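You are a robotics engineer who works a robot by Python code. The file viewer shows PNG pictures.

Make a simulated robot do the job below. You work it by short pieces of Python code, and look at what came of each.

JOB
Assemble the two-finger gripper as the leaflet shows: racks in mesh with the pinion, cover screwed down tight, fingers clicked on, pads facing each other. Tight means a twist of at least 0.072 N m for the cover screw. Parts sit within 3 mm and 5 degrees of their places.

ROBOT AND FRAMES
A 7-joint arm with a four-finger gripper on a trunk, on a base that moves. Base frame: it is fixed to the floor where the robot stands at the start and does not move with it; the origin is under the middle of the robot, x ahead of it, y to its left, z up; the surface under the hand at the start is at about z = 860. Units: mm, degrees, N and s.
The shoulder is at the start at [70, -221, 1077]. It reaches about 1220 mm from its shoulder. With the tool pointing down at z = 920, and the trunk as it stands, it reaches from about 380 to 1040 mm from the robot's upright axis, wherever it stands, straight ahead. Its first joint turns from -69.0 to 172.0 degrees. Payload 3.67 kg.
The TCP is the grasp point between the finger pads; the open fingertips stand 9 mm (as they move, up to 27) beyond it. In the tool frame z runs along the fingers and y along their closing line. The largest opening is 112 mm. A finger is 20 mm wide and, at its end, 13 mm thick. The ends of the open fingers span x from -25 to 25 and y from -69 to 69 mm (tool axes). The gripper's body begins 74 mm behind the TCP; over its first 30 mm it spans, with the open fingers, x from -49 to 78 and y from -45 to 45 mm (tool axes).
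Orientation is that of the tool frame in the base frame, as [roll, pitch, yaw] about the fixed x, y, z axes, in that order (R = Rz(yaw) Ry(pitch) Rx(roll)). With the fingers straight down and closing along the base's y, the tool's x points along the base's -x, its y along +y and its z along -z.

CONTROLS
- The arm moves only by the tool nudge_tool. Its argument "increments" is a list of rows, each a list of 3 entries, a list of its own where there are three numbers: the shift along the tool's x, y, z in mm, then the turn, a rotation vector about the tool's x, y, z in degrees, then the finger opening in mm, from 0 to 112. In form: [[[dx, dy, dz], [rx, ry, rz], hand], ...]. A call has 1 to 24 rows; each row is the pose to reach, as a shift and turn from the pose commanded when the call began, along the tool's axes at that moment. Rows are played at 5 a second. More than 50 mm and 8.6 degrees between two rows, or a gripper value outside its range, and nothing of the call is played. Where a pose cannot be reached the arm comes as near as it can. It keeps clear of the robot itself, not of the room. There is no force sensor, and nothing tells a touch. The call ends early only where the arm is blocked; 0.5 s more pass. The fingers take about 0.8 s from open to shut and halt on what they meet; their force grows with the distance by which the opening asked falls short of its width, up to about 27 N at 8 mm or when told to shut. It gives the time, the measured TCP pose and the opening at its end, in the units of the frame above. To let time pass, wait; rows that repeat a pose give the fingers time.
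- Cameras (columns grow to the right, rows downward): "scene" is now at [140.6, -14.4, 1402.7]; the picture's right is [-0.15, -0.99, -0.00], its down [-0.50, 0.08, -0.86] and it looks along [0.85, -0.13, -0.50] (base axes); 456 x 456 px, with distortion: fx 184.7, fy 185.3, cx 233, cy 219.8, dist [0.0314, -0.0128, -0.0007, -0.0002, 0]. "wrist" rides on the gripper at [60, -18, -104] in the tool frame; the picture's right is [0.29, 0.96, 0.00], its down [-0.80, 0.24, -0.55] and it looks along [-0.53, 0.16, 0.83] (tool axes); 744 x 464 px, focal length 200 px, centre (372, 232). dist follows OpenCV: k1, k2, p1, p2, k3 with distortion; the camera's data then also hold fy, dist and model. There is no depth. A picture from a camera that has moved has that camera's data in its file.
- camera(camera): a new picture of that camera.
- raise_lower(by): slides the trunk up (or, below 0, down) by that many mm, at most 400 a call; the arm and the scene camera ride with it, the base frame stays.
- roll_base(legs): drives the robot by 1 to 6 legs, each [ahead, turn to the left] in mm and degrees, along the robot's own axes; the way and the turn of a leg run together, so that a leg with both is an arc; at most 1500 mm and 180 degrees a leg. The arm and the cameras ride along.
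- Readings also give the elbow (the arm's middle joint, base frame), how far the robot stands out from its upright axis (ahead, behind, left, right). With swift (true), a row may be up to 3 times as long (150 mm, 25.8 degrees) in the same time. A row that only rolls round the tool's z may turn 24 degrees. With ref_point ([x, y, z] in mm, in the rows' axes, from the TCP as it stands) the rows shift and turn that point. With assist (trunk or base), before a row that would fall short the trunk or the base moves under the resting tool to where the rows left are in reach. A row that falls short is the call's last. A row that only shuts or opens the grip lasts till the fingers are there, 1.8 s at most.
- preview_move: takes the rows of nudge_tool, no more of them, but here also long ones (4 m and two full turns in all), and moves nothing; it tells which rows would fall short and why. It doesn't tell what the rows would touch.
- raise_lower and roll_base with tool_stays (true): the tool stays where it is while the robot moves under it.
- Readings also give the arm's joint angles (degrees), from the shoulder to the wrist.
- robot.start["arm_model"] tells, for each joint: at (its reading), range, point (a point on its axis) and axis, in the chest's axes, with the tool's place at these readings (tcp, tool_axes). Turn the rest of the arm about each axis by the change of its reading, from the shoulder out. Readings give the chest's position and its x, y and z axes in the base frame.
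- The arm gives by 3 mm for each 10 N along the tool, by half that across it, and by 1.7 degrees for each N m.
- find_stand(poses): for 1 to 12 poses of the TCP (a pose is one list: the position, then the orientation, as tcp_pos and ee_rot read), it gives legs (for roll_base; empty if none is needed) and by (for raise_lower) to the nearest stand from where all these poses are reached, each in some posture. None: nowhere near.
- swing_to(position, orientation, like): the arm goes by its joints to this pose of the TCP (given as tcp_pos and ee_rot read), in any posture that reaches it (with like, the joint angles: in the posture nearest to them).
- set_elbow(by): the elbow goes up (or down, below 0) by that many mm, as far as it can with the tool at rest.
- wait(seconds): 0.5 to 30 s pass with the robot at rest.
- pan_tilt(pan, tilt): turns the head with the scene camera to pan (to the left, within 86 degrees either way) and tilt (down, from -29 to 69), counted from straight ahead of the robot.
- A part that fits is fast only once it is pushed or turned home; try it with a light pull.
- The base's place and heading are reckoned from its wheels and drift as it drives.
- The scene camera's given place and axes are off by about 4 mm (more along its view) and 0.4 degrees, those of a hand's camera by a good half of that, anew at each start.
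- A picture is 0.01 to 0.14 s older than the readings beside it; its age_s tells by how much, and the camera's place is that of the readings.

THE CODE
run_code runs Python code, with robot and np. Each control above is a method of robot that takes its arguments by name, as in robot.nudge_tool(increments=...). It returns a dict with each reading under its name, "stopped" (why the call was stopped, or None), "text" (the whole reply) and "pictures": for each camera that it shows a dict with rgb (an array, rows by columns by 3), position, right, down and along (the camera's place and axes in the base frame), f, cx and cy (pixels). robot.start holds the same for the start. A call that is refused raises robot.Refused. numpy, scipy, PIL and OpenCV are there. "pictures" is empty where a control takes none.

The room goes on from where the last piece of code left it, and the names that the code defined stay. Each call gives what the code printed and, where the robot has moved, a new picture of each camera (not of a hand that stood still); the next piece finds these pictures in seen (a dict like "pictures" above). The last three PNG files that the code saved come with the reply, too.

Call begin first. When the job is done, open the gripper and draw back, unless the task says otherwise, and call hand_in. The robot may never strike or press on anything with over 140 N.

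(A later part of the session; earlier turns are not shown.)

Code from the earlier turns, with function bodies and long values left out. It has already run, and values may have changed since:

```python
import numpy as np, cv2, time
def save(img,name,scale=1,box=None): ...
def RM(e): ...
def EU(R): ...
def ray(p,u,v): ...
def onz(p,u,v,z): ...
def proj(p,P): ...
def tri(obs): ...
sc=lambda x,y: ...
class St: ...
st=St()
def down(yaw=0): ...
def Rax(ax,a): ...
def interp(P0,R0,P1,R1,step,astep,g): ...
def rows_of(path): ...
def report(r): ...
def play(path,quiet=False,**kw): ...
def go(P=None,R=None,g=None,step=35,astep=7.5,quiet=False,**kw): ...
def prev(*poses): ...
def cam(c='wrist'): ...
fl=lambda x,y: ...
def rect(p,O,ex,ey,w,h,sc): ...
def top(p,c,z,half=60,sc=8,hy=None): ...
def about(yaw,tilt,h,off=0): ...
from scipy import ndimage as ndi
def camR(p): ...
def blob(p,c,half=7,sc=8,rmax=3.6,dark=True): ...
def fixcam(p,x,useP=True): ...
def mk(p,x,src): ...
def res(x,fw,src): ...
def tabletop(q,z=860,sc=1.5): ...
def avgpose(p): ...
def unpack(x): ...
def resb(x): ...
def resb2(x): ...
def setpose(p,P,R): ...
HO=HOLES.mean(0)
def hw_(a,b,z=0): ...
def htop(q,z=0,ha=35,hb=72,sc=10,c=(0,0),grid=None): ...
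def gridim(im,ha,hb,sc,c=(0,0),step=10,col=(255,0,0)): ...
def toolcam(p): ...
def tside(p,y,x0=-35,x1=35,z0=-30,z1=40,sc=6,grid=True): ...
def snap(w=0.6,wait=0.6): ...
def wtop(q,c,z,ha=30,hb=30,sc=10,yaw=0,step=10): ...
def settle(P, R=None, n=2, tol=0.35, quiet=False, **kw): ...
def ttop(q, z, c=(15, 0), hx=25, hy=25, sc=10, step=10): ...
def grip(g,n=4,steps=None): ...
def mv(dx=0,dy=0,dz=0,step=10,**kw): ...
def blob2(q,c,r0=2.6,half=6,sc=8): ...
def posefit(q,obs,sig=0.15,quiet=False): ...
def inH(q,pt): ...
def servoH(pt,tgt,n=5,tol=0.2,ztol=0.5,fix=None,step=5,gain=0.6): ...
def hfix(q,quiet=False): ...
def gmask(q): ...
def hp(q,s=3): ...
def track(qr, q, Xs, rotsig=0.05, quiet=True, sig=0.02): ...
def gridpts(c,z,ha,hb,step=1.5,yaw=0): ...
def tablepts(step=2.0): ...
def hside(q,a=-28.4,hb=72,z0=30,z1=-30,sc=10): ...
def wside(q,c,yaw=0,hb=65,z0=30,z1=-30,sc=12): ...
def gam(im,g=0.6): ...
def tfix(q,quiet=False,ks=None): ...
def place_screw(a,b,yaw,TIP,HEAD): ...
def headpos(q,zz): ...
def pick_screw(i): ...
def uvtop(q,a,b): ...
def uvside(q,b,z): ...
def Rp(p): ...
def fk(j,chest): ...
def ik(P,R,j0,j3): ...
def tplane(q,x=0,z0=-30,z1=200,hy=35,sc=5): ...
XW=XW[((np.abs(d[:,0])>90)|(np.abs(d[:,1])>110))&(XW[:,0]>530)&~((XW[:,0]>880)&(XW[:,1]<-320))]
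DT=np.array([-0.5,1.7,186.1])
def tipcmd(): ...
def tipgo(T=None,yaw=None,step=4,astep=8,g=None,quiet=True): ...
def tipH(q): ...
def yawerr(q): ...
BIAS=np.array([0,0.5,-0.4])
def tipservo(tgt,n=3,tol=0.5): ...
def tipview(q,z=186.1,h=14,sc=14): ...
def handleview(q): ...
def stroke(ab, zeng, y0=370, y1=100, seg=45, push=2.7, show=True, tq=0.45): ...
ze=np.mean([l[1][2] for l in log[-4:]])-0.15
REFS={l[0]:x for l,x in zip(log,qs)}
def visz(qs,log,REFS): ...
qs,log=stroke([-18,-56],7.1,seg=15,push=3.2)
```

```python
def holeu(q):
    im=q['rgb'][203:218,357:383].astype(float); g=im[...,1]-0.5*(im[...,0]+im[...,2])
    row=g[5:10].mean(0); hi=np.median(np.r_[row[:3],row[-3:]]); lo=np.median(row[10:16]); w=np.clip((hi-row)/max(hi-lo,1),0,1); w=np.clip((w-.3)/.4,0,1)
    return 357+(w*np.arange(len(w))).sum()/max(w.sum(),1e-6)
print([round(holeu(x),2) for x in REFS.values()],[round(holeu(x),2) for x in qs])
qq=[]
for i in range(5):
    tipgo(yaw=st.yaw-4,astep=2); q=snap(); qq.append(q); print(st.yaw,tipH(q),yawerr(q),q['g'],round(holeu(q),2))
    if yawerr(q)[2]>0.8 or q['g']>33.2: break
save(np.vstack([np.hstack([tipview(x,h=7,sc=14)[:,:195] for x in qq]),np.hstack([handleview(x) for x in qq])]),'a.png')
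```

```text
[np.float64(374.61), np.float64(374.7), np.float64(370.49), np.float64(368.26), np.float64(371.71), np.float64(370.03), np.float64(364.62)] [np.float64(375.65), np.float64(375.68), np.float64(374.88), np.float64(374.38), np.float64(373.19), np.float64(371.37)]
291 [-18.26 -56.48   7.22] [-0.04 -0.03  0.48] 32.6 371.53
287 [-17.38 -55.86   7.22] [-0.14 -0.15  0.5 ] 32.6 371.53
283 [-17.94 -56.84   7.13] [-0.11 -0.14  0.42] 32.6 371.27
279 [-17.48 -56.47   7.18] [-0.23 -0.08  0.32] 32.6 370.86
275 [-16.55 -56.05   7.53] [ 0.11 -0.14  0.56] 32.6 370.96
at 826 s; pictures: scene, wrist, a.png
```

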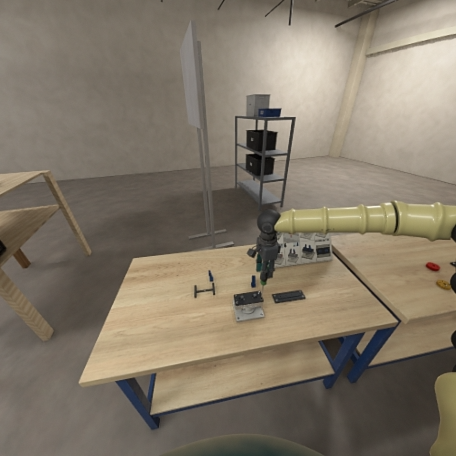

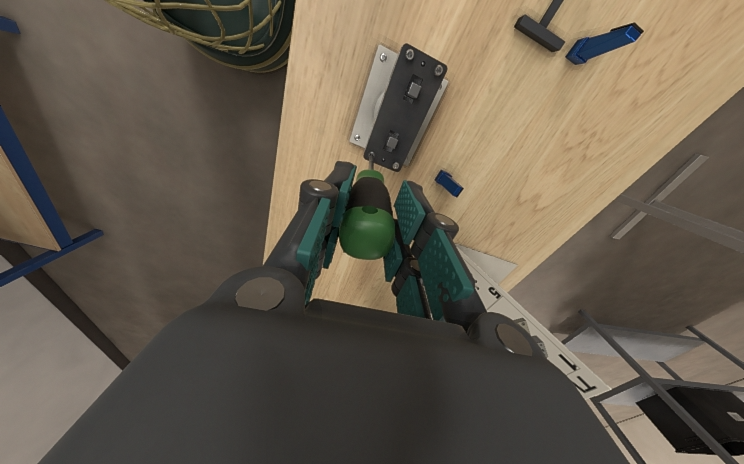

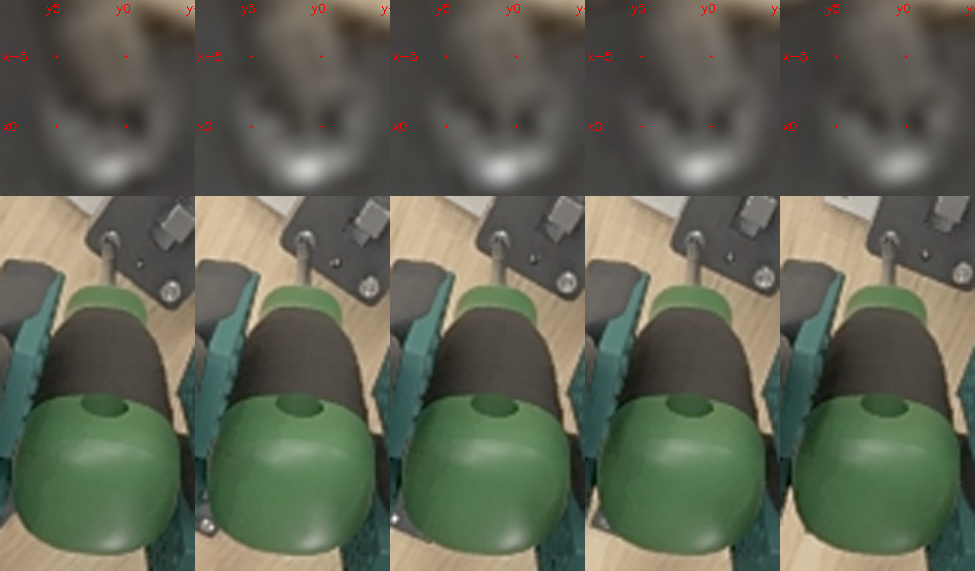

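```python
def leave(z=32):
    tipgo(yaw=st.yaw+1); T=tipcmd(); T[2]=HO[2]+z; tipgo(T,step=3)
def start_screw(ab):
    tipgo(hw_(ab[0],ab[1],34),step=12); tipgo(yaw=370)
    tipgo(hw_(ab[0],ab[1],15.8)-BIAS); q=tipservo([ab[0],ab[1],15.5]); a=tipview(q,186.1+tipH(q)[2]-13.3); print('above',tipH(q))
    T=tipcmd(); T[2]=HO[2]+9.3-BIAS[2]; tipgo(T,step=1); q=snap(); print('on',tipH(q)); b=tipview(q)
    save(np.hstack([a,b]),'b.png')
    return q
def first_stroke():
    zs=[];tw=[]
    for y in (340,310,280,235,190,145,100):
        tipgo(tipcmd()+[0,0,-0.8*(st.yaw-y)/360-(0.6 if y>=280 else 0)],yaw=y,astep=6); q=snap(); zs.append(tipH(q)[2]); tw.append(yawerr(q)[2])
    print(' z',np.array(zs),'tw',np.array(tw)); return np.mean(zs[-3:])
leave(34); AB=[18,55.9]; q=start_screw(AB)
```

```text
above [18.42 55.45 17.2 ]
on [17.23 56.76 10.93]
at 839 s; pictures: scene, wrist, b.png
```

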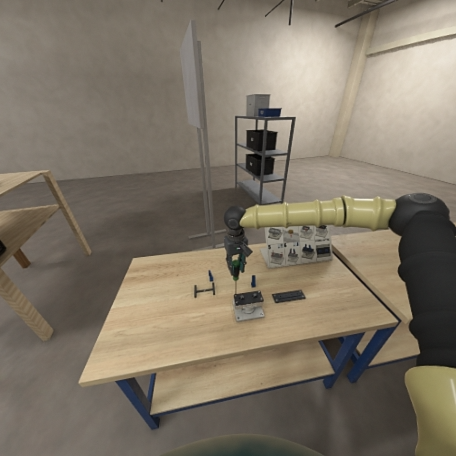

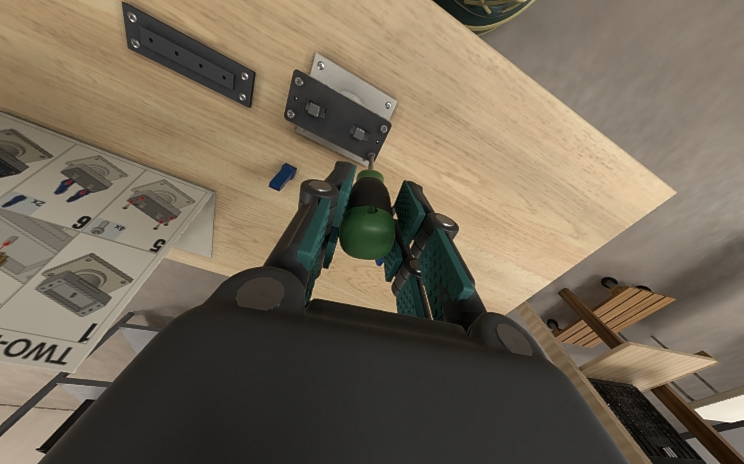

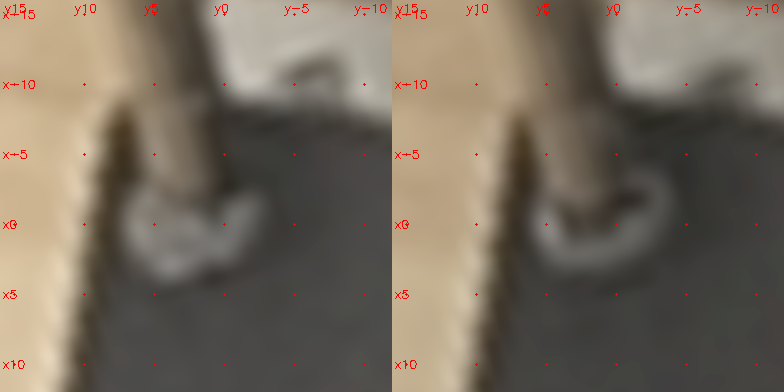

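```python
def rundown(ab,n=4):
    ze=first_stroke()
    for i in range(n):
        qs,log=stroke(ab,ze,push=3.0)
        zm=np.mean([l[1][2] for l in log[-5:]]); ze=zm-0.2
        if log[-1][0]!=100 or log[-1][2]>0.45 or np.mean([np.linalg.norm(l[1][:2]-ab) for l in log])>2.2: print('early stop'); break
    return ze
ze=rundown(np.array(AB)); print(ze)
```

```text
z [10.38 10.78  9.64  9.62 10.38  8.78  9.12] tw [-0.14 -0.06 -0.04 -0.21 -0.21 -0.23  0.05]
cmd z 5.83
 z   [9.48 9.63 9.84 9.23 9.41 9.19 8.59]
 yaw [370 325 280 235 190 145 100]
 tw  [ 0.11 -0.25 -0.02 -0.23 -0.29 -0.16 -0.17]
 lat [0.58 0.2  0.93 0.93 0.9  0.42 1.15] g 32.0
cmd z 5.45
 z   [9.35 8.79 9.62 9.02 8.67 9.16 8.13]
 yaw [370 325 280 235 190 145 100]
 tw  [-0.08 -0.15 -0.24 -0.22 -0.25 -0.08 -0.09]
 lat [0.9  1.71 1.3  0.76 0.98 0.67 0.5 ] g 32.0
cmd z 5.12
 z   [7.81 8.5  7.84 7.96 8.61 8.02 8.63]
 yaw [370 325 280 235 190 145 100]
 tw  [ 0.2  -0.21  0.07  0.16 -0.19 -0.   -0.17]
 lat [1.   1.03 1.03 0.92 1.72 0.81 0.3 ] g 32.0
cmd z 4.41
 z   [7.9  7.58 7.94 7.8  7.71 7.76 7.28]
 yaw [370 325 280 235 190 145 100]
 tw  [-0.17 -0.03  0.28 -0.2   0.32 -0.14 -0.05]
 lat [0.77 0.68 0.98 1.38 0.55 0.64 0.91] g 32.0
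7.4986802458130555
at 967 s; pictures: scene, wrist, a.png
```

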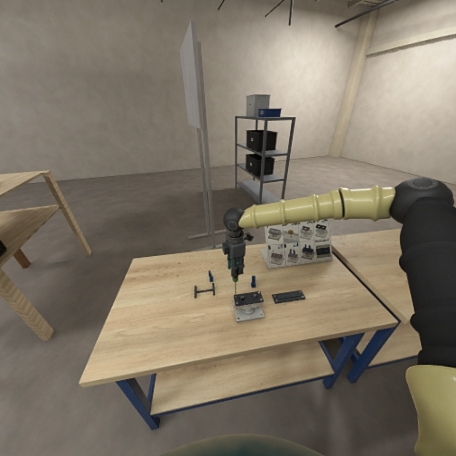

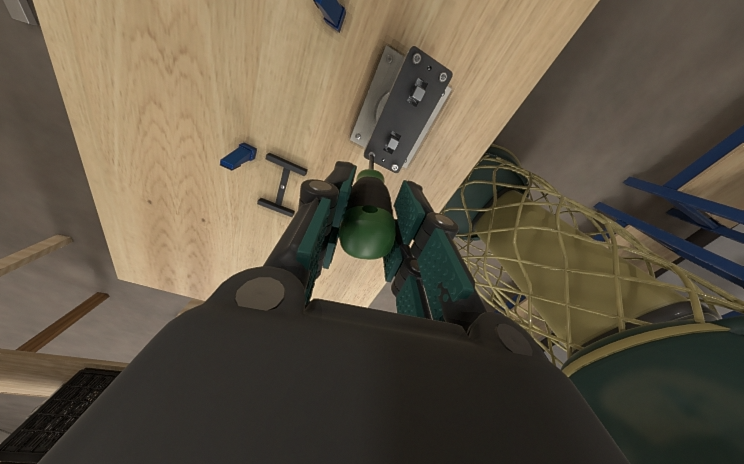

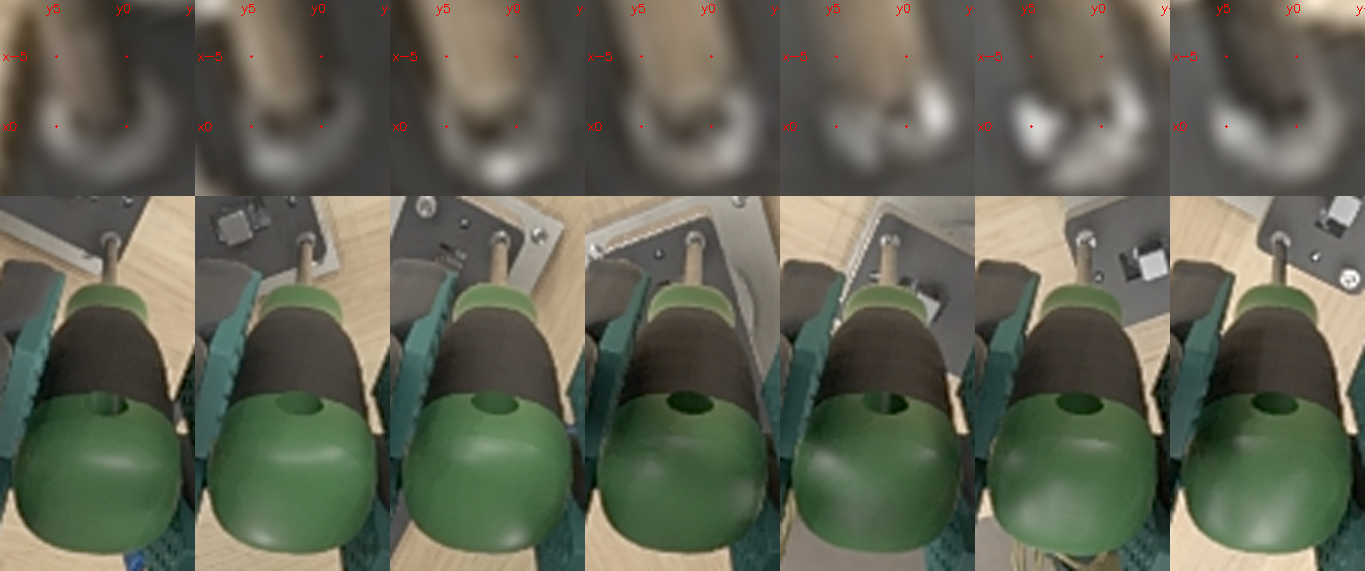

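```python
def finish(ab,zeng,base,target=0.38,maxs=3):
    for s_ in range(maxs):
        tipgo(hw_(ab[0],ab[1],16.5)-BIAS,step=3); tipgo(yaw=370)
        tipgo(hw_(ab[0],ab[1],zeng+4.5)-BIAS,step=3); q=tipservo([ab[0],ab[1],0],n=2,tol=0.7)
        T=tipcmd(); T[2]=HO[2]+zeng-3.5-BIAS[2]; tipgo(T,step=1.2); q=snap(); qs=[q]; zs=[tipH(q)[2]]; tw=[yawerr(q)[2]-base]; ys=[370]; done=False
        while st.yaw>95:
            m=np.mean(tw[-2:]); d=15 if m<0.2 else 6
            tipgo(tipcmd()+[0,0,-0.8*d/360],yaw=st.yaw-d,astep=5); q=snap(); qs.append(q); zs.append(tipH(q)[2]); tw.append(yawerr(q)[2]-base); ys.append(st.yaw)
            if (len(tw)>=5 and np.mean(tw[-4:])>=target) or np.mean(tw[-2:])>0.7 or q['g']>33.3: done=True; break
        print(' yaw',np.array(ys)); print(' z  ',np.array(zs)); print(' tw ',np.array(tw),'g',q['g'])
        save(np.vstack([np.hstack([tipview(x,h=7,sc=14)[:,:195] for x in qs[-8:]]),np.hstack([handleview(x) for x in qs[-8:]])]),'a.png')
        if done: return True
        zeng=np.mean(zs[-6:])-0.1; tipgo(yaw=st.yaw+1)
    return False
print(finish(np.array(AB),7.5,-0.1,maxs=2))
```

```text
yaw [370 355 340 325 310 295 280 265 250 235 220 205 190 175 160 154 139 124 118 112 106 100  94]
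 z   [7.15 7.12 7.12 7.47 6.9  7.08 7.5  7.26 6.57 7.31 7.21 7.57 7.19 6.51 7.6  7.2  7.56 7.66 7.49 7.35 7.14 8.1  6.2 ]
 tw  [ 0.04  0.29  0.09 -0.14  0.22  0.12 -0.01  0.12 -0.1   0.11  0.    0.16 -0.    0.14  0.31 -0.15  0.2   0.41  0.29  0.58  0.11  0.39  0.53] g 31.7
True
at 1013 s; pictures: scene, wrist, a.png
```

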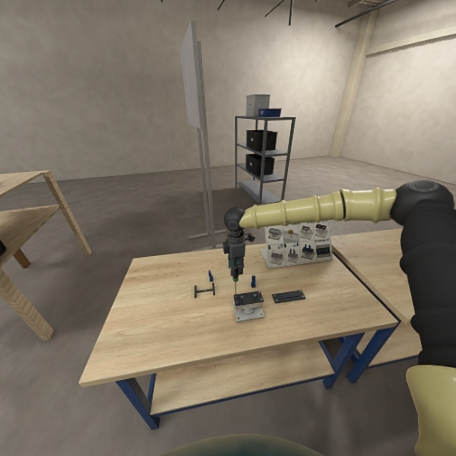

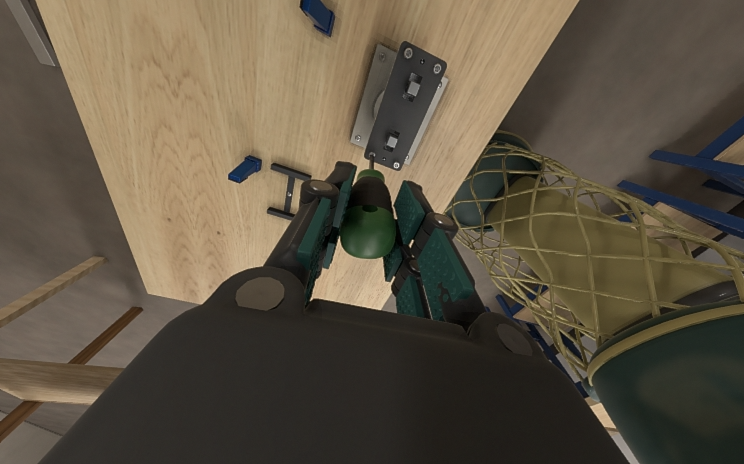

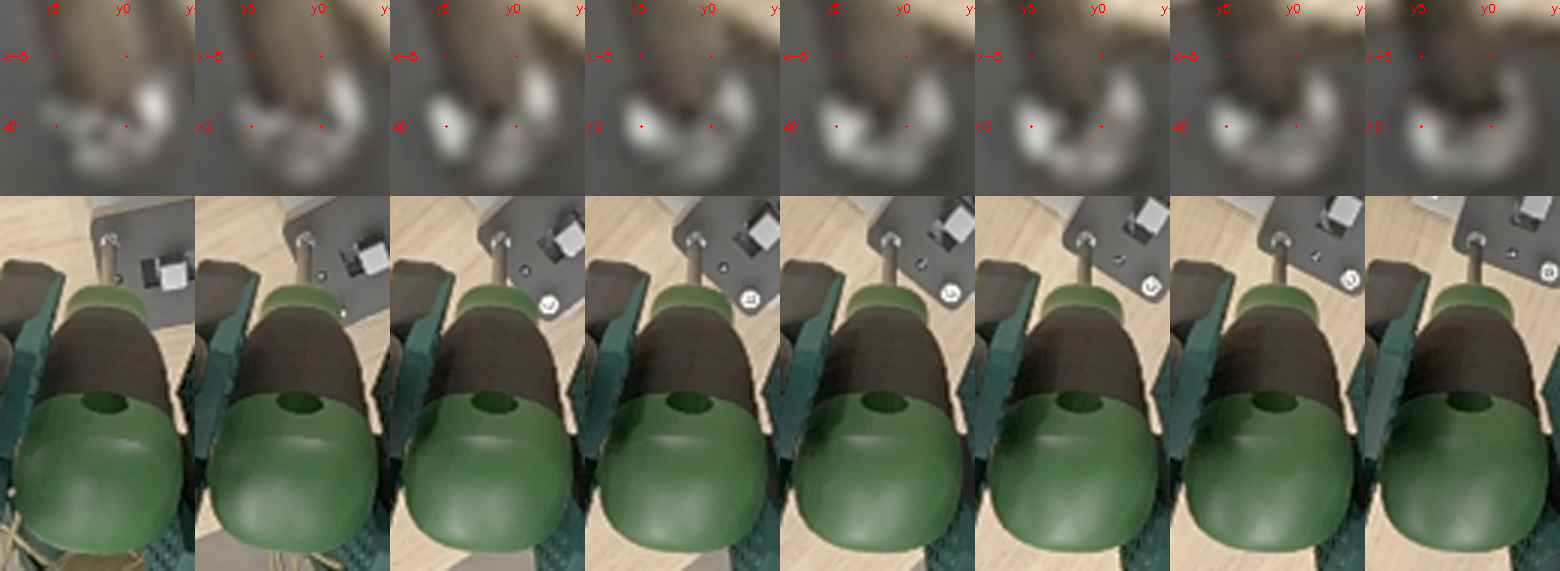

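```python
def confirm(n=5,d=3,base=0):
    tw=[];zs=[]
    for i in range(n):
        tipgo(yaw=st.yaw-d,astep=2); q=snap(); tw.append(yawerr(q)[2]-base); zs.append(tipH(q)[2])
        if np.mean(tw[-2:])>0.8 or q['g']>33.3: break
    print(st.yaw,'tw',np.array(tw),'mean',np.mean(tw).round(2),'z',np.array(zs),q['g'],np.array(st.last['joint angles']).round(0)); return np.mean(tw)
confirm(base=-0.05)
```

```text
79 tw [0.41 0.23 0.62 0.37 0.27] mean 0.38 z [6.85 7.52 6.69 7.04 7.06] 31.7 [109.  38.  65. 109. 101.  74. 167.]
at 1020 s; pictures: scene, wrist
```

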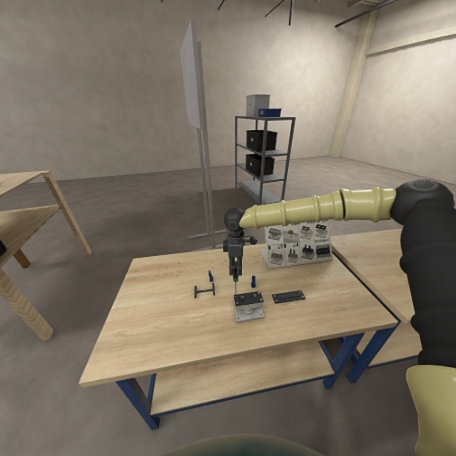

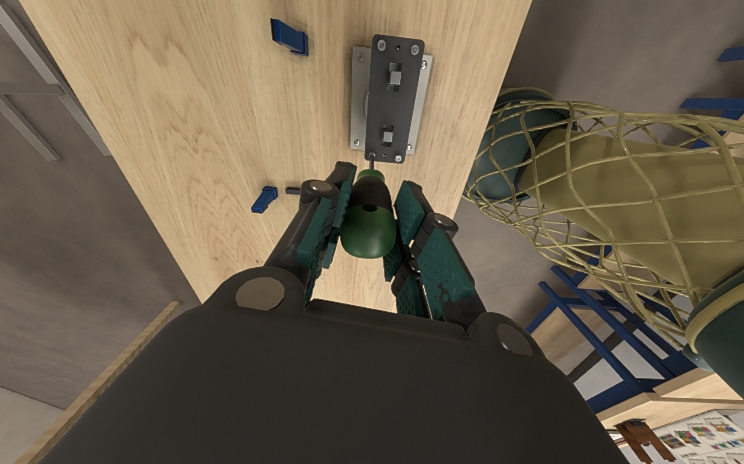

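```python
leave(34); AB=[-17.9,55.9]; q=start_screw(AB)
if tipH(q)[2]<12.7 and np.linalg.norm(tipH(q)[:2]-AB)<2.2:
    ze=rundown(np.array(AB)); print(ze)
```

```text
above [-17.34  56.03  18.93]
on [-17.48  55.84  11.91]
 z [10.54 10.44 10.35 10.16 10.4  10.02  9.09] tw [ 0.16 -0.05 -0.26  0.04 -0.09  0.11  0.25]
cmd z 6.24
 z   [10.52  9.81  9.5   9.8   9.53  8.94  9.72]
 yaw [370 325 280 235 190 145 100]
 tw  [-0.15 -0.13  0.04 -0.12 -0.2  -0.19 -0.21]
 lat [0.36 1.28 0.63 1.15 0.93 0.87 0.42] g 31.7
cmd z 5.7
 z   [ 8.85 10.05  9.65  8.95  8.63  8.43  8.79]
 yaw [370 325 280 235 190 145 100]
 tw  [-0.22 -0.09 -0.18 -0.15 -0.32 -0.11 -0.13]
 lat [0.38 0.63 1.93 0.7  2.14 0.56 0.08] g 31.7
cmd z 5.09
 z   [8.61 8.77 8.21 9.5  7.81 7.49 8.23]
 yaw [370 325 280 235 190 145 100]
 tw  [ 0.12 -0.15 -0.21 -0.06 -0.15  0.03  0.26]
 lat [0.27 1.03 1.58 0.63 1.42 0.39 0.67] g 31.7
cmd z 4.45
 z   [7.87 8.8  8.13 7.72 7.26 7.68 7.28]
 yaw [370 325 280 235 190 145 100]
 tw  [-0.22  0.06 -0.04 -0.03  0.05 -0.2  -0.26]
 lat [0.65 2.02 0.99 0.81 1.7  1.03 0.17] g 31.7
7.413673047674363
at 1166 s; pictures: scene, wrist, b.png, a.png
```

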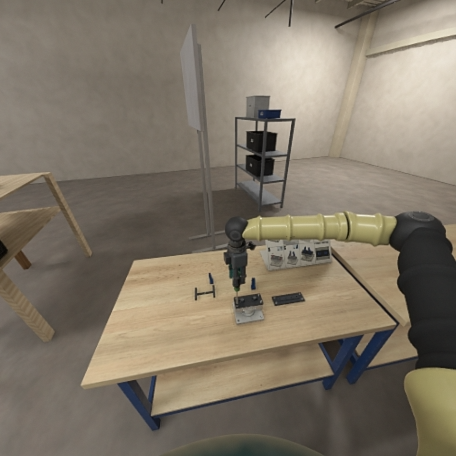

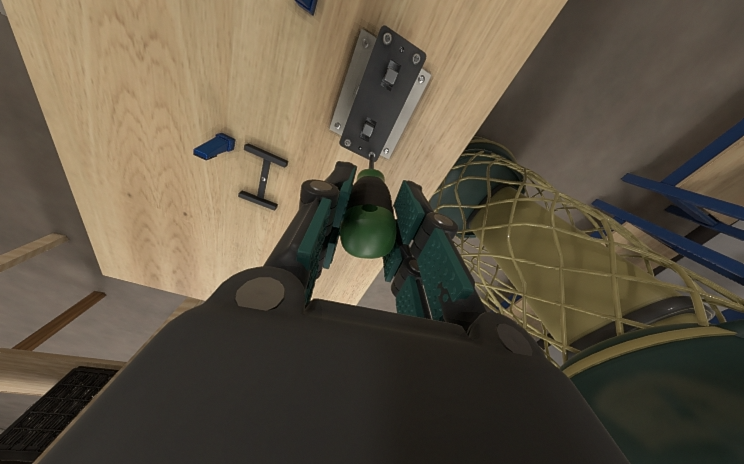

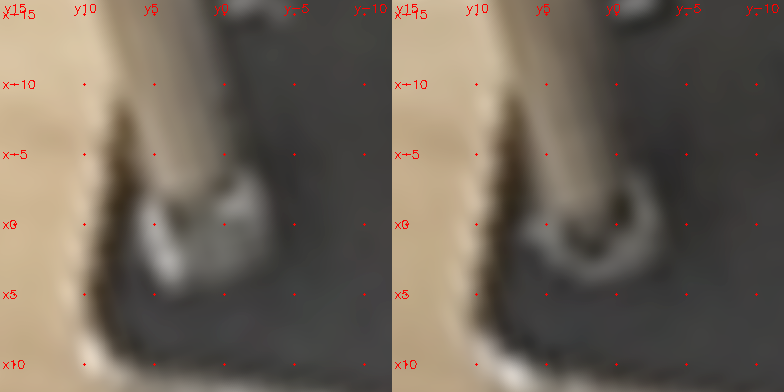

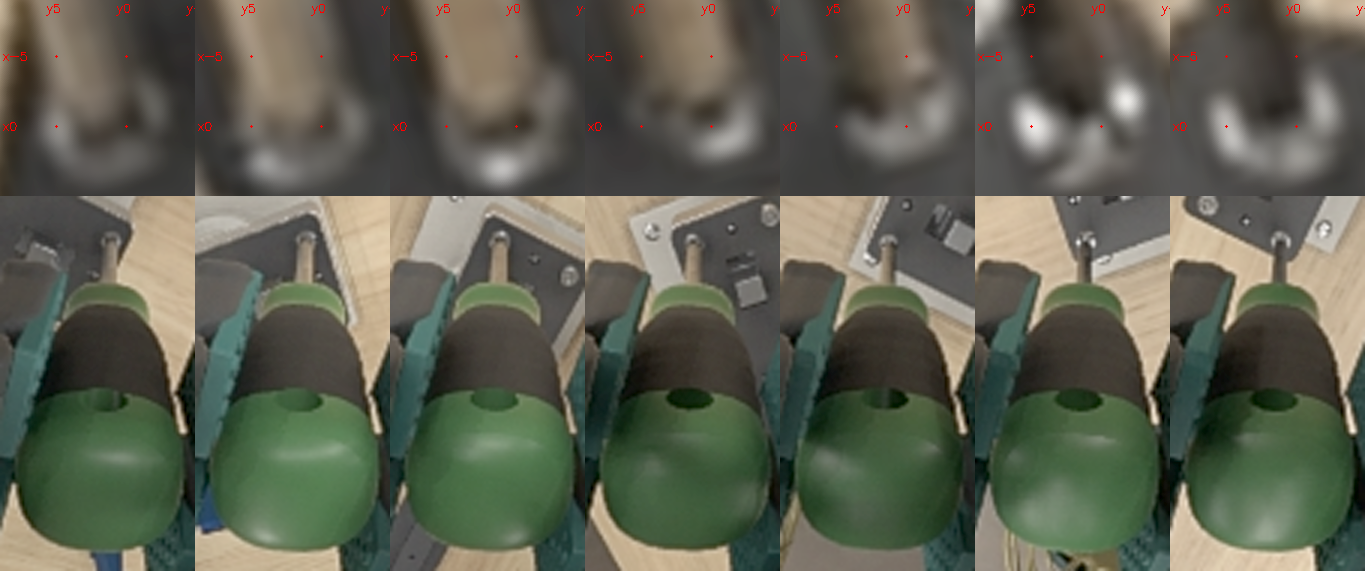

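```python
ok=finish(np.array(AB),7.4,-0.08,maxs=2); print(ok)
if ok and st.yaw>100: confirm(base=-0.08)
```

```text
yaw [370 355 340 325 310 295 280 265 250 235 220 205 190 175 160 145 130 115 100  94]
 z   [7.69 7.51 8.02 7.37 7.73 6.55 6.91 7.84 7.19 7.12 7.35 6.91 7.09 7.02 6.94 7.07 6.82 7.3  7.09 7.19]
 tw  [-0.02 -0.09 -0.06  0.03  0.1  -0.11  0.16  0.21 -0.21  0.37 -0.09 -0.03  0.14  0.07  0.01  0.3   0.01  0.19  0.26  0.17] g 31.7
 yaw [370 355 340 334 328 322 316 301 286 280 274 259 253 247 241 235 229 223 217 202 187 172 157 142 127 112 106 100]
 z   [6.94 7.32 7.1  7.21 6.13 6.93 6.23 6.58 6.46 7.23 6.16 6.62 6.92 7.01 6.36 6.89 6.75 6.17 6.7  6.68 6.53 5.95 6.67 6.36 6.33 5.98 6.44 6.81]
 tw  [ 0.13  0.26  0.21  0.37  0.51  0.18  0.17  0.22  0.36  0.09  0.31  0.24  0.21  0.47  0.16  0.45  0.38  0.05  0.18 -0.23 -0.46  0.03 -0.07 -0.25 -0.11  1.06
  0.08  0.73] g 31.4
True
at 1265 s; pictures: scene, wrist, a.png
```

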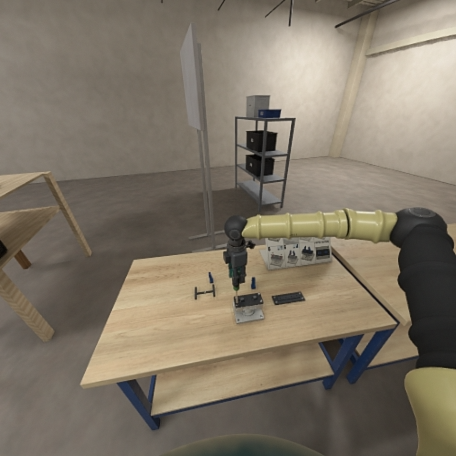

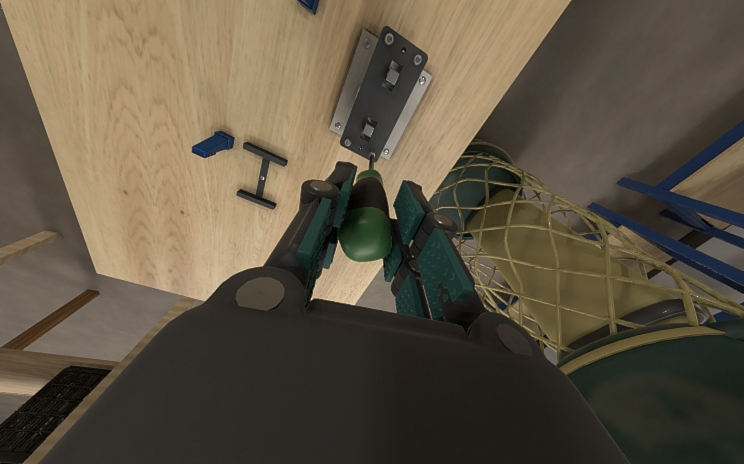

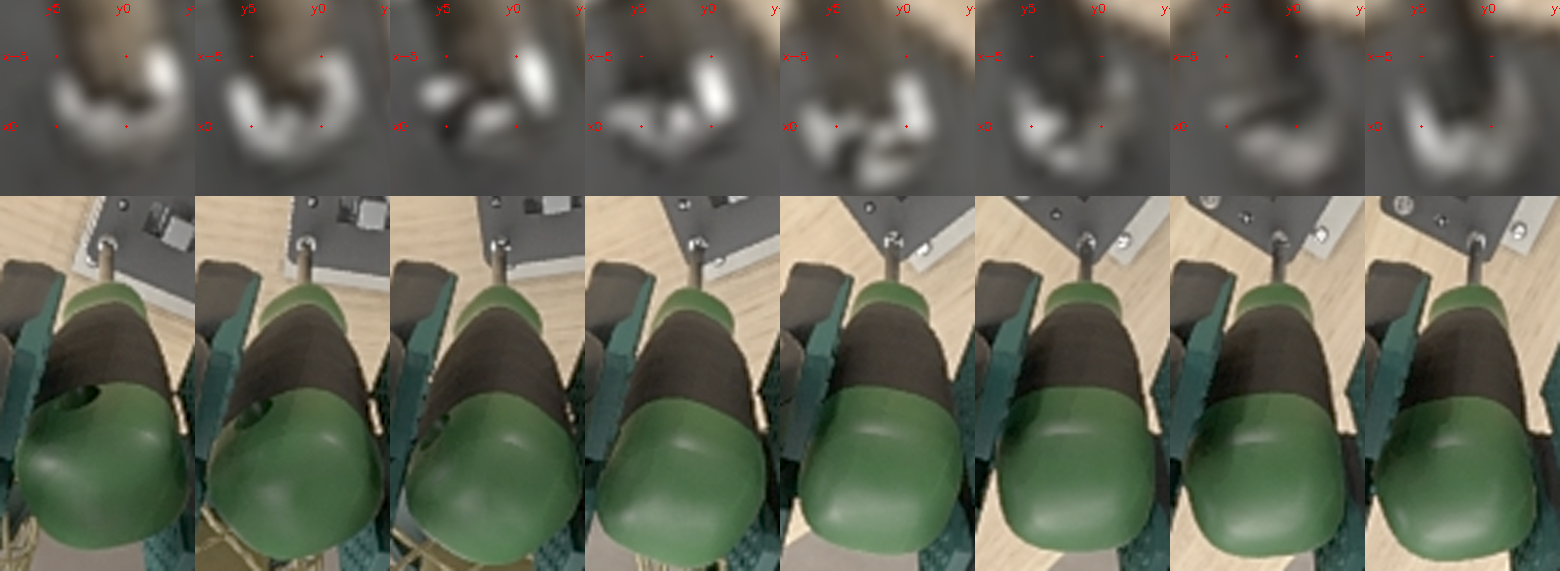

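```python
qe=snap(); leave(30)
tipgo(hw_(0,0,14)+[0,0,16],step=10); tipgo(yaw=190); tipgo(hw_(0,0,14)-BIAS); tipgo(yaw=180,astep=5); q=snap()
confirm(n=8,d=4)
tipgo(yaw=180); q=snap()
save(np.hstack([gam(ttop(q,189.5,c=(0,0),hx=35,hy=35,sc=10,step=5),0.8),gam(cv2.resize(q['rgb'][140:280,320:420],None,fx=5,fy=5,interpolation=cv2.INTER_CUBIC),0.7)]),'a.png')
```

```text
148 tw [ 0.29  0.02  0.17  0.01 -0.21  0.06 -0.1   0.17] mean 0.05 z [17.57 16.73 17.02 17.41 17.15 17.22 17.12 16.47] 31.4 [ 98.  47.  79. 113.  94.  83.  97.]
at 1289 s; pictures: scene, wrist, a.png
```

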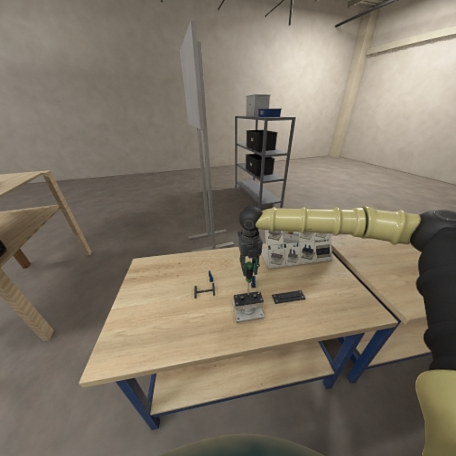

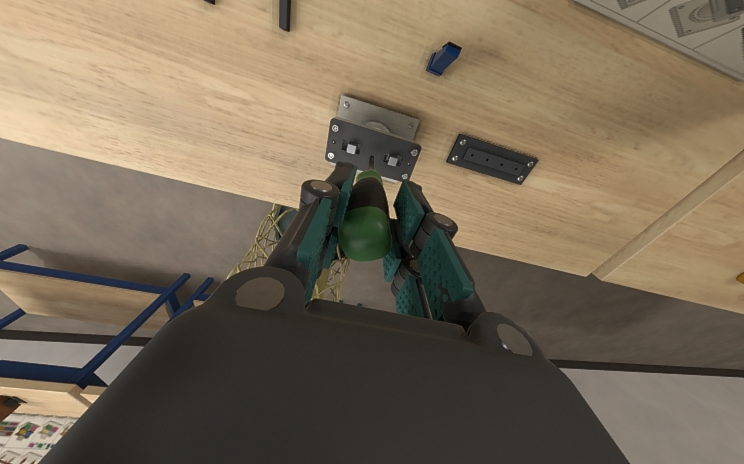

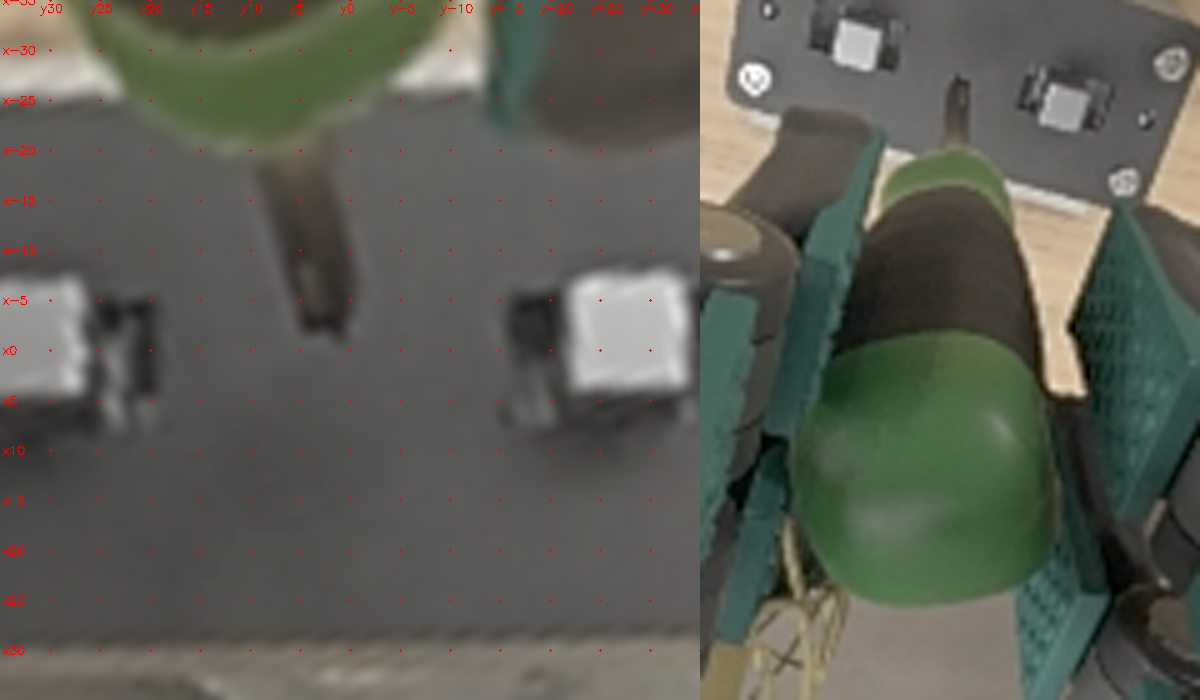

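```python
DT=np.array([-1.1,1.8,186.1])
bs=[]
for y in (190,170,185,180):
    tipgo(yaw=y); q=snap(); bs.append(q['Pa']+q['TR']@DT-tipcmd())
print(np.array(bs)); BIAS=np.mean(bs,0); print(BIAS, st.last['chest position'])
tipgo(hw_(0,0,8.5)-BIAS,step=3)
for i in range(5):
    tipgo(tipcmd()+[0,0,-1.3],step=1); q=snap(); print((tipcmd()+BIAS-HO)[2].round(2),tipH(q))
tipgo(hw_(0,0,14)-BIAS,step=3); q=snap(); print(tipH(q))
```

```text
[[ 0.93  0.72  2.7 ]
 [ 1.61 -0.06  2.03]
 [ 0.59  1.25  1.94]
 [ 0.62  1.71  0.99]]
[0.94 0.91 1.92] [0.4, -0.8, 1353.2]
7.2 [-0.91  0.47  8.72]
5.9 [0.54 0.81 6.54]
4.6 [0.48 1.16 5.29]
3.3 [0.24 0.65 5.75]
2.0 [0.24 0.72 5.74]
[-0.38  0.06 14.8 ]
at 1303 s; pictures: scene, wrist
```

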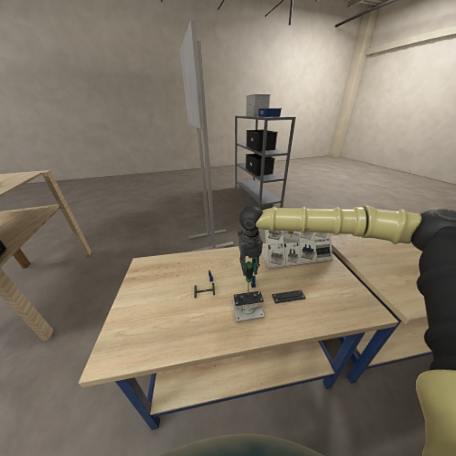

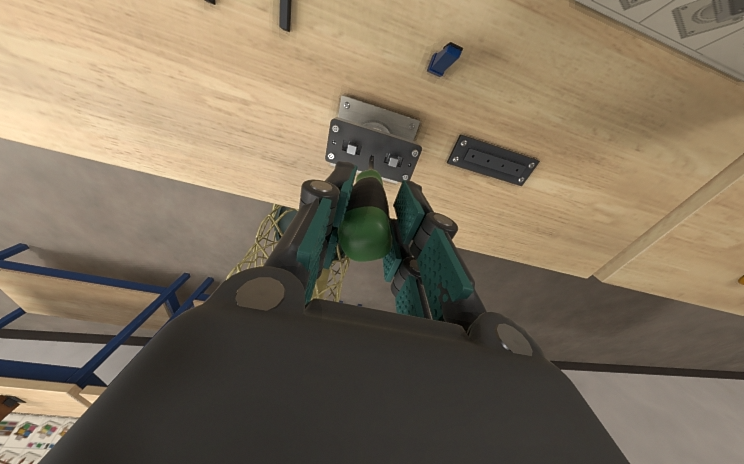

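```python
DT=np.array([-1.1,1.8,185.6]); BIAS=np.array([0.8,1.0,2.5])
_ts=tipservo
def tipservo(tgt,n=3,tol=0.5):
    global BIAS
    q=_ts(tgt,n,tol); BIAS=BIAS+0.35*(q['Pa']+q['TR']@DT-tipcmd()-BIAS); return q
tipgo(hw_(0,0,34)-BIAS,step=5)
AB=[18,-56.1]; q=start_screw(AB); print(BIAS)
if tipH(q)[2]<13 and np.linalg.norm(tipH(q)[:2]-AB)<2.2:
    ze=rundown(np.array(AB)); print(ze,BIAS)
```

```text
above [ 19.11 -55.81  16.66]
on [ 17.37 -56.11  10.81]
[1.18 0.93 2.8 ]
 z [10.71  9.76 10.68 10.55  9.79  9.32 10.33] tw [-0.2  -0.13 -0.02  0.32  0.01 -0.22 -0.14]
cmd z 6.21
 z   [10.68  9.48  9.05  9.1   9.01  9.48  9.51]
 yaw [370 325 280 235 190 145 100]
 tw  [ 0.03 -0.09 -0.03 -0.19  0.06 -0.02 -0.07]
 lat [0.72 0.99 1.07 1.25 1.22 1.1  0.99] g 31.4
cmd z 5.43
 z   [8.84 8.26 8.5  9.18 8.68 8.36 8.44]
 yaw [370 325 280 235 190 145 100]
 tw  [-0.1  -0.07 -0.05  0.11  0.02 -0.14 -0.15]
 lat [0.36 0.69 1.2  1.03 1.44 0.53 0.76] g 31.4
cmd z 4.83
 z   [8.55 7.64 8.71 8.73 8.33 7.83 7.26]
 yaw [370 325 280 235 190 145 100]
 tw  [-0.01  0.   -0.02 -0.18 -0.11 -0.08 -0.02]
 lat [0.83 1.03 1.39 1.2  0.6  1.05 1.18] g 31.4
cmd z 4.37
 z   [7.6  8.04 7.46 7.48 7.52 6.94 6.65]
 yaw [370 325 280 235 190 145 100]
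 tw  [ 0.   -0.01 -0.03 -0.09 -0.06  0.1   0.11]
 lat [1.49 1.24 0.17 1.68 0.88 0.87 0.69] g 31.4
7.009484417238353 [0.82 1.13 2.75]
at 1452 s; pictures: scene, wrist, b.png, a.png
```

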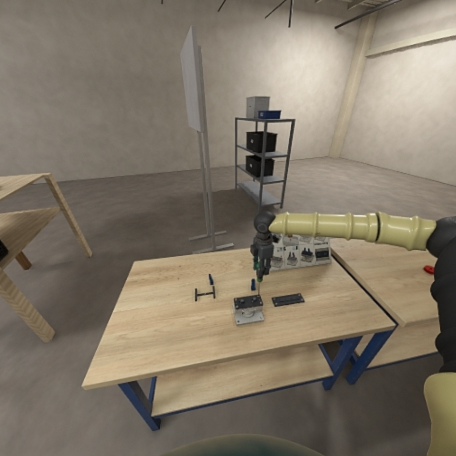

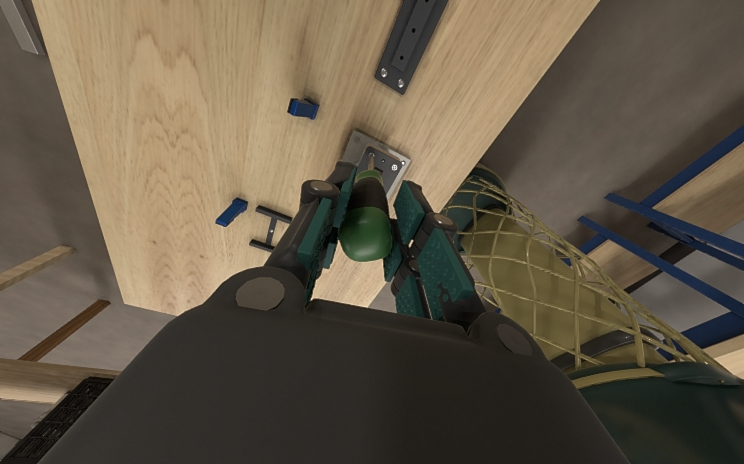

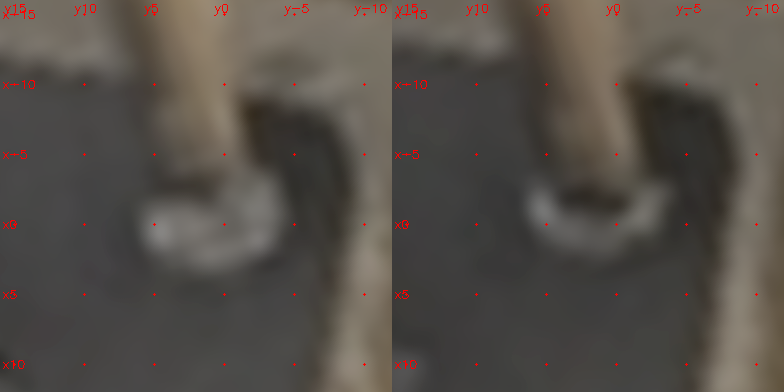

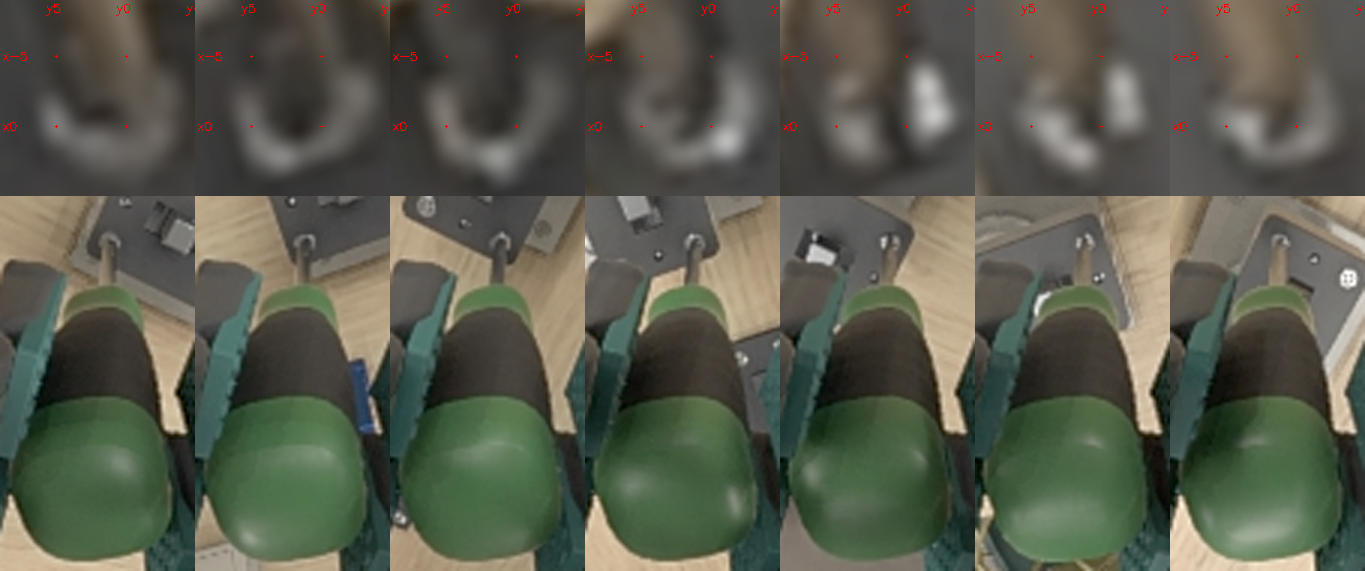

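```python
def gm_(q):
    f=q['rgb'][198:272,330:402].astype(float); f=ndi.gaussian_filter(f,(0.7,0.7,0))
    m=(f[...,1]>1.18*f[...,0])&(f[...,1]>1.3*f[...,2])
    lab,n=ndi.label(m); return ndi.binary_fill_holes(lab==(np.argmax(ndi.sum(m,lab,range(1,n+1)))+1))
def slip(a,b): return int((gm_(a)^gm_(b)).sum())
print([slip(q,snap(wait=0.5))],slip(q,qe))
def tighten(ab,zeng,d=12,push=4.0,y0=370,yend=100,lim=110):
    global LQ
    tipgo(hw_(ab[0],ab[1],16.5)-BIAS,step=3); tipgo(yaw=y0)
    tipgo(hw_(ab[0],ab[1],zeng+5.5)-BIAS,step=3); q=tipservo([ab[0],ab[1],0],n=2,tol=0.7); q0=q
    T=tipcmd(); T[2]=HO[2]+zeng-push-BIAS[2]; tipgo(T,step=1.2); q=snap(); qs=[q]; L=[(y0,tipH(q)[2],yawerr(q)[2],slip(q0,q))]; done=False
    while st.yaw>yend:
        tipgo(yaw=st.yaw-d,astep=4); q=snap(); qs.append(q); L.append((st.yaw,tipH(q)[2],yawerr(q)[2],slip(q0,q)))
        if L[-1][3]>lim or np.mean([l[2] for l in L[-2:]])>0.9 or q['g']>33.3: done=True; break
    L=np.array(L); print(' yaw ',L[:,0]); print(' z   ',L[:,1]); print(' tw  ',L[:,2]); print(' slip',L[:,3],'g',q['g']); LQ=qs
    save(np.vstack([np.hstack([tipview(x,h=7,sc=14)[:,:195] for x in qs[-8:]]),np.hstack([handleview(x) for x in qs[-8:]])]),'a.png')
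    return done
print(tighten(np.array(AB),7.0))
```

```text
[239] 233
 yaw  [370. 358. 346. 334. 322. 310.]
 z    [7.92 7.84 7.15 6.72 7.01 7.43]
 tw   [ 0.01 -0.05  0.03  0.05  0.23  0.03]
 slip [ 44.  50.  54.  75.  98. 191.] g 31.4
True
at 1474 s; pictures: scene, wrist, a.png
```

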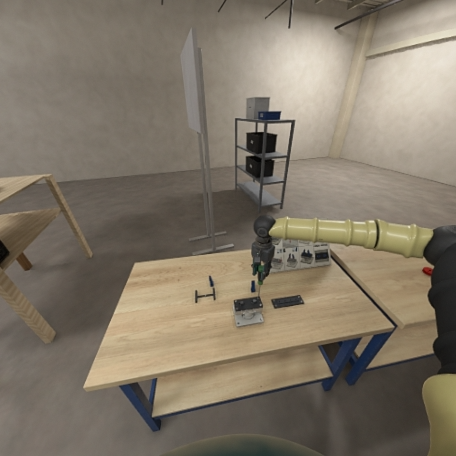

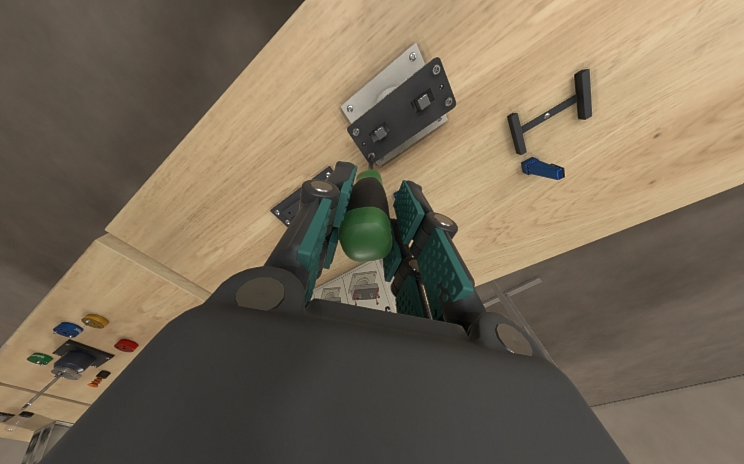

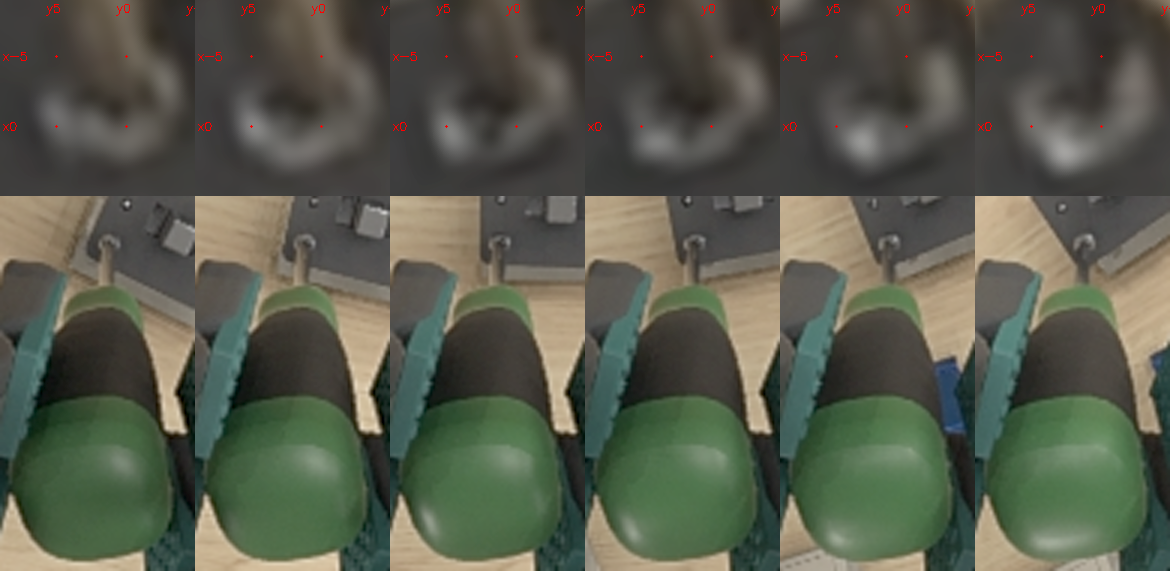

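```python
def gm_(q):
    f=cv2.resize(q['rgb'][198:272,330:402],None,fx=4,fy=4,interpolation=cv2.INTER_CUBIC).astype(float); f=ndi.gaussian_filter(f,(2,2,0))
    m=(f[...,1]>1.13*f[...,0])&(f[...,1]>1.25*f[...,2]); m=ndi.binary_opening(m,iterations=4)
    lab,n=ndi.label(m); m=(lab==(np.argmax(ndi.sum(m,lab,range(1,n+1)))+1)).astype(np.uint8)
    o=np.zeros_like(m); cv2.fillConvexPoly(o,cv2.convexHull(cv2.findNonZero(m)),1); return o>0
def slip(a,b): return int((gm_(a)^gm_(b)).sum()/16)
print([slip(LQ[0],x) for x in LQ],[slip(qs[0],x) for x in qs],[slip(REFS[370],x) for x in REFS.values()],slip(LQ[0],qe),slip(LQ[0],REFS[370]))
def carry_on(d=12,yend=100,lim=130):
    global LQ
    q=snap(); q0=q; qs=[q]; L=[(st.yaw,tipH(q)[2],yawerr(q)[2],0,0)]; done=False
    while st.yaw>yend:
        tipgo(yaw=st.yaw-d,astep=4); q=snap(); qs.append(q); L.append((st.yaw,tipH(q)[2],yawerr(q)[2],slip(q0,q),slip(qs[-2],q)))
        if L[-1][4]>lim*0.7 or L[-1][3]>lim*1.5 or np.mean([l[2] for l in L[-2:]])>0.9 or q['g']>33.3: done=True; break
    L=np.array(L); print(' yaw ',L[:,0]); print(' z   ',L[:,1]); print(' tw  ',L[:,2]); print(' slip',L[:,3],L[:,4],'g',q['g']); LQ=qs
    save(np.vstack([np.hstack([tipview(x,h=7,sc=14)[:,:195] for x in qs[-8:]]),np.hstack([handleview(x) for x in qs[-8:]])]),'a.png')
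    return done
print(carry_on())
```

```text
[0, 101, 104, 114, 219, 139] [0, 53, 69, 124, 91, 88] [0, 65, 99, 431, 244, 445, 472] 404 233
 yaw  [310. 298. 286. 274. 262. 250.]
 z    [7.43 6.9  7.59 7.7  6.94 6.74]
 tw   [ 0.03 -0.05 -0.02  0.36  0.14 -0.16]
 slip [  0.  60.  61. 101. 127. 209.] [  0.  60.  56.  69.  86. 199.] g 31.4
True
at 1482 s; pictures: scene, wrist, a.png
```

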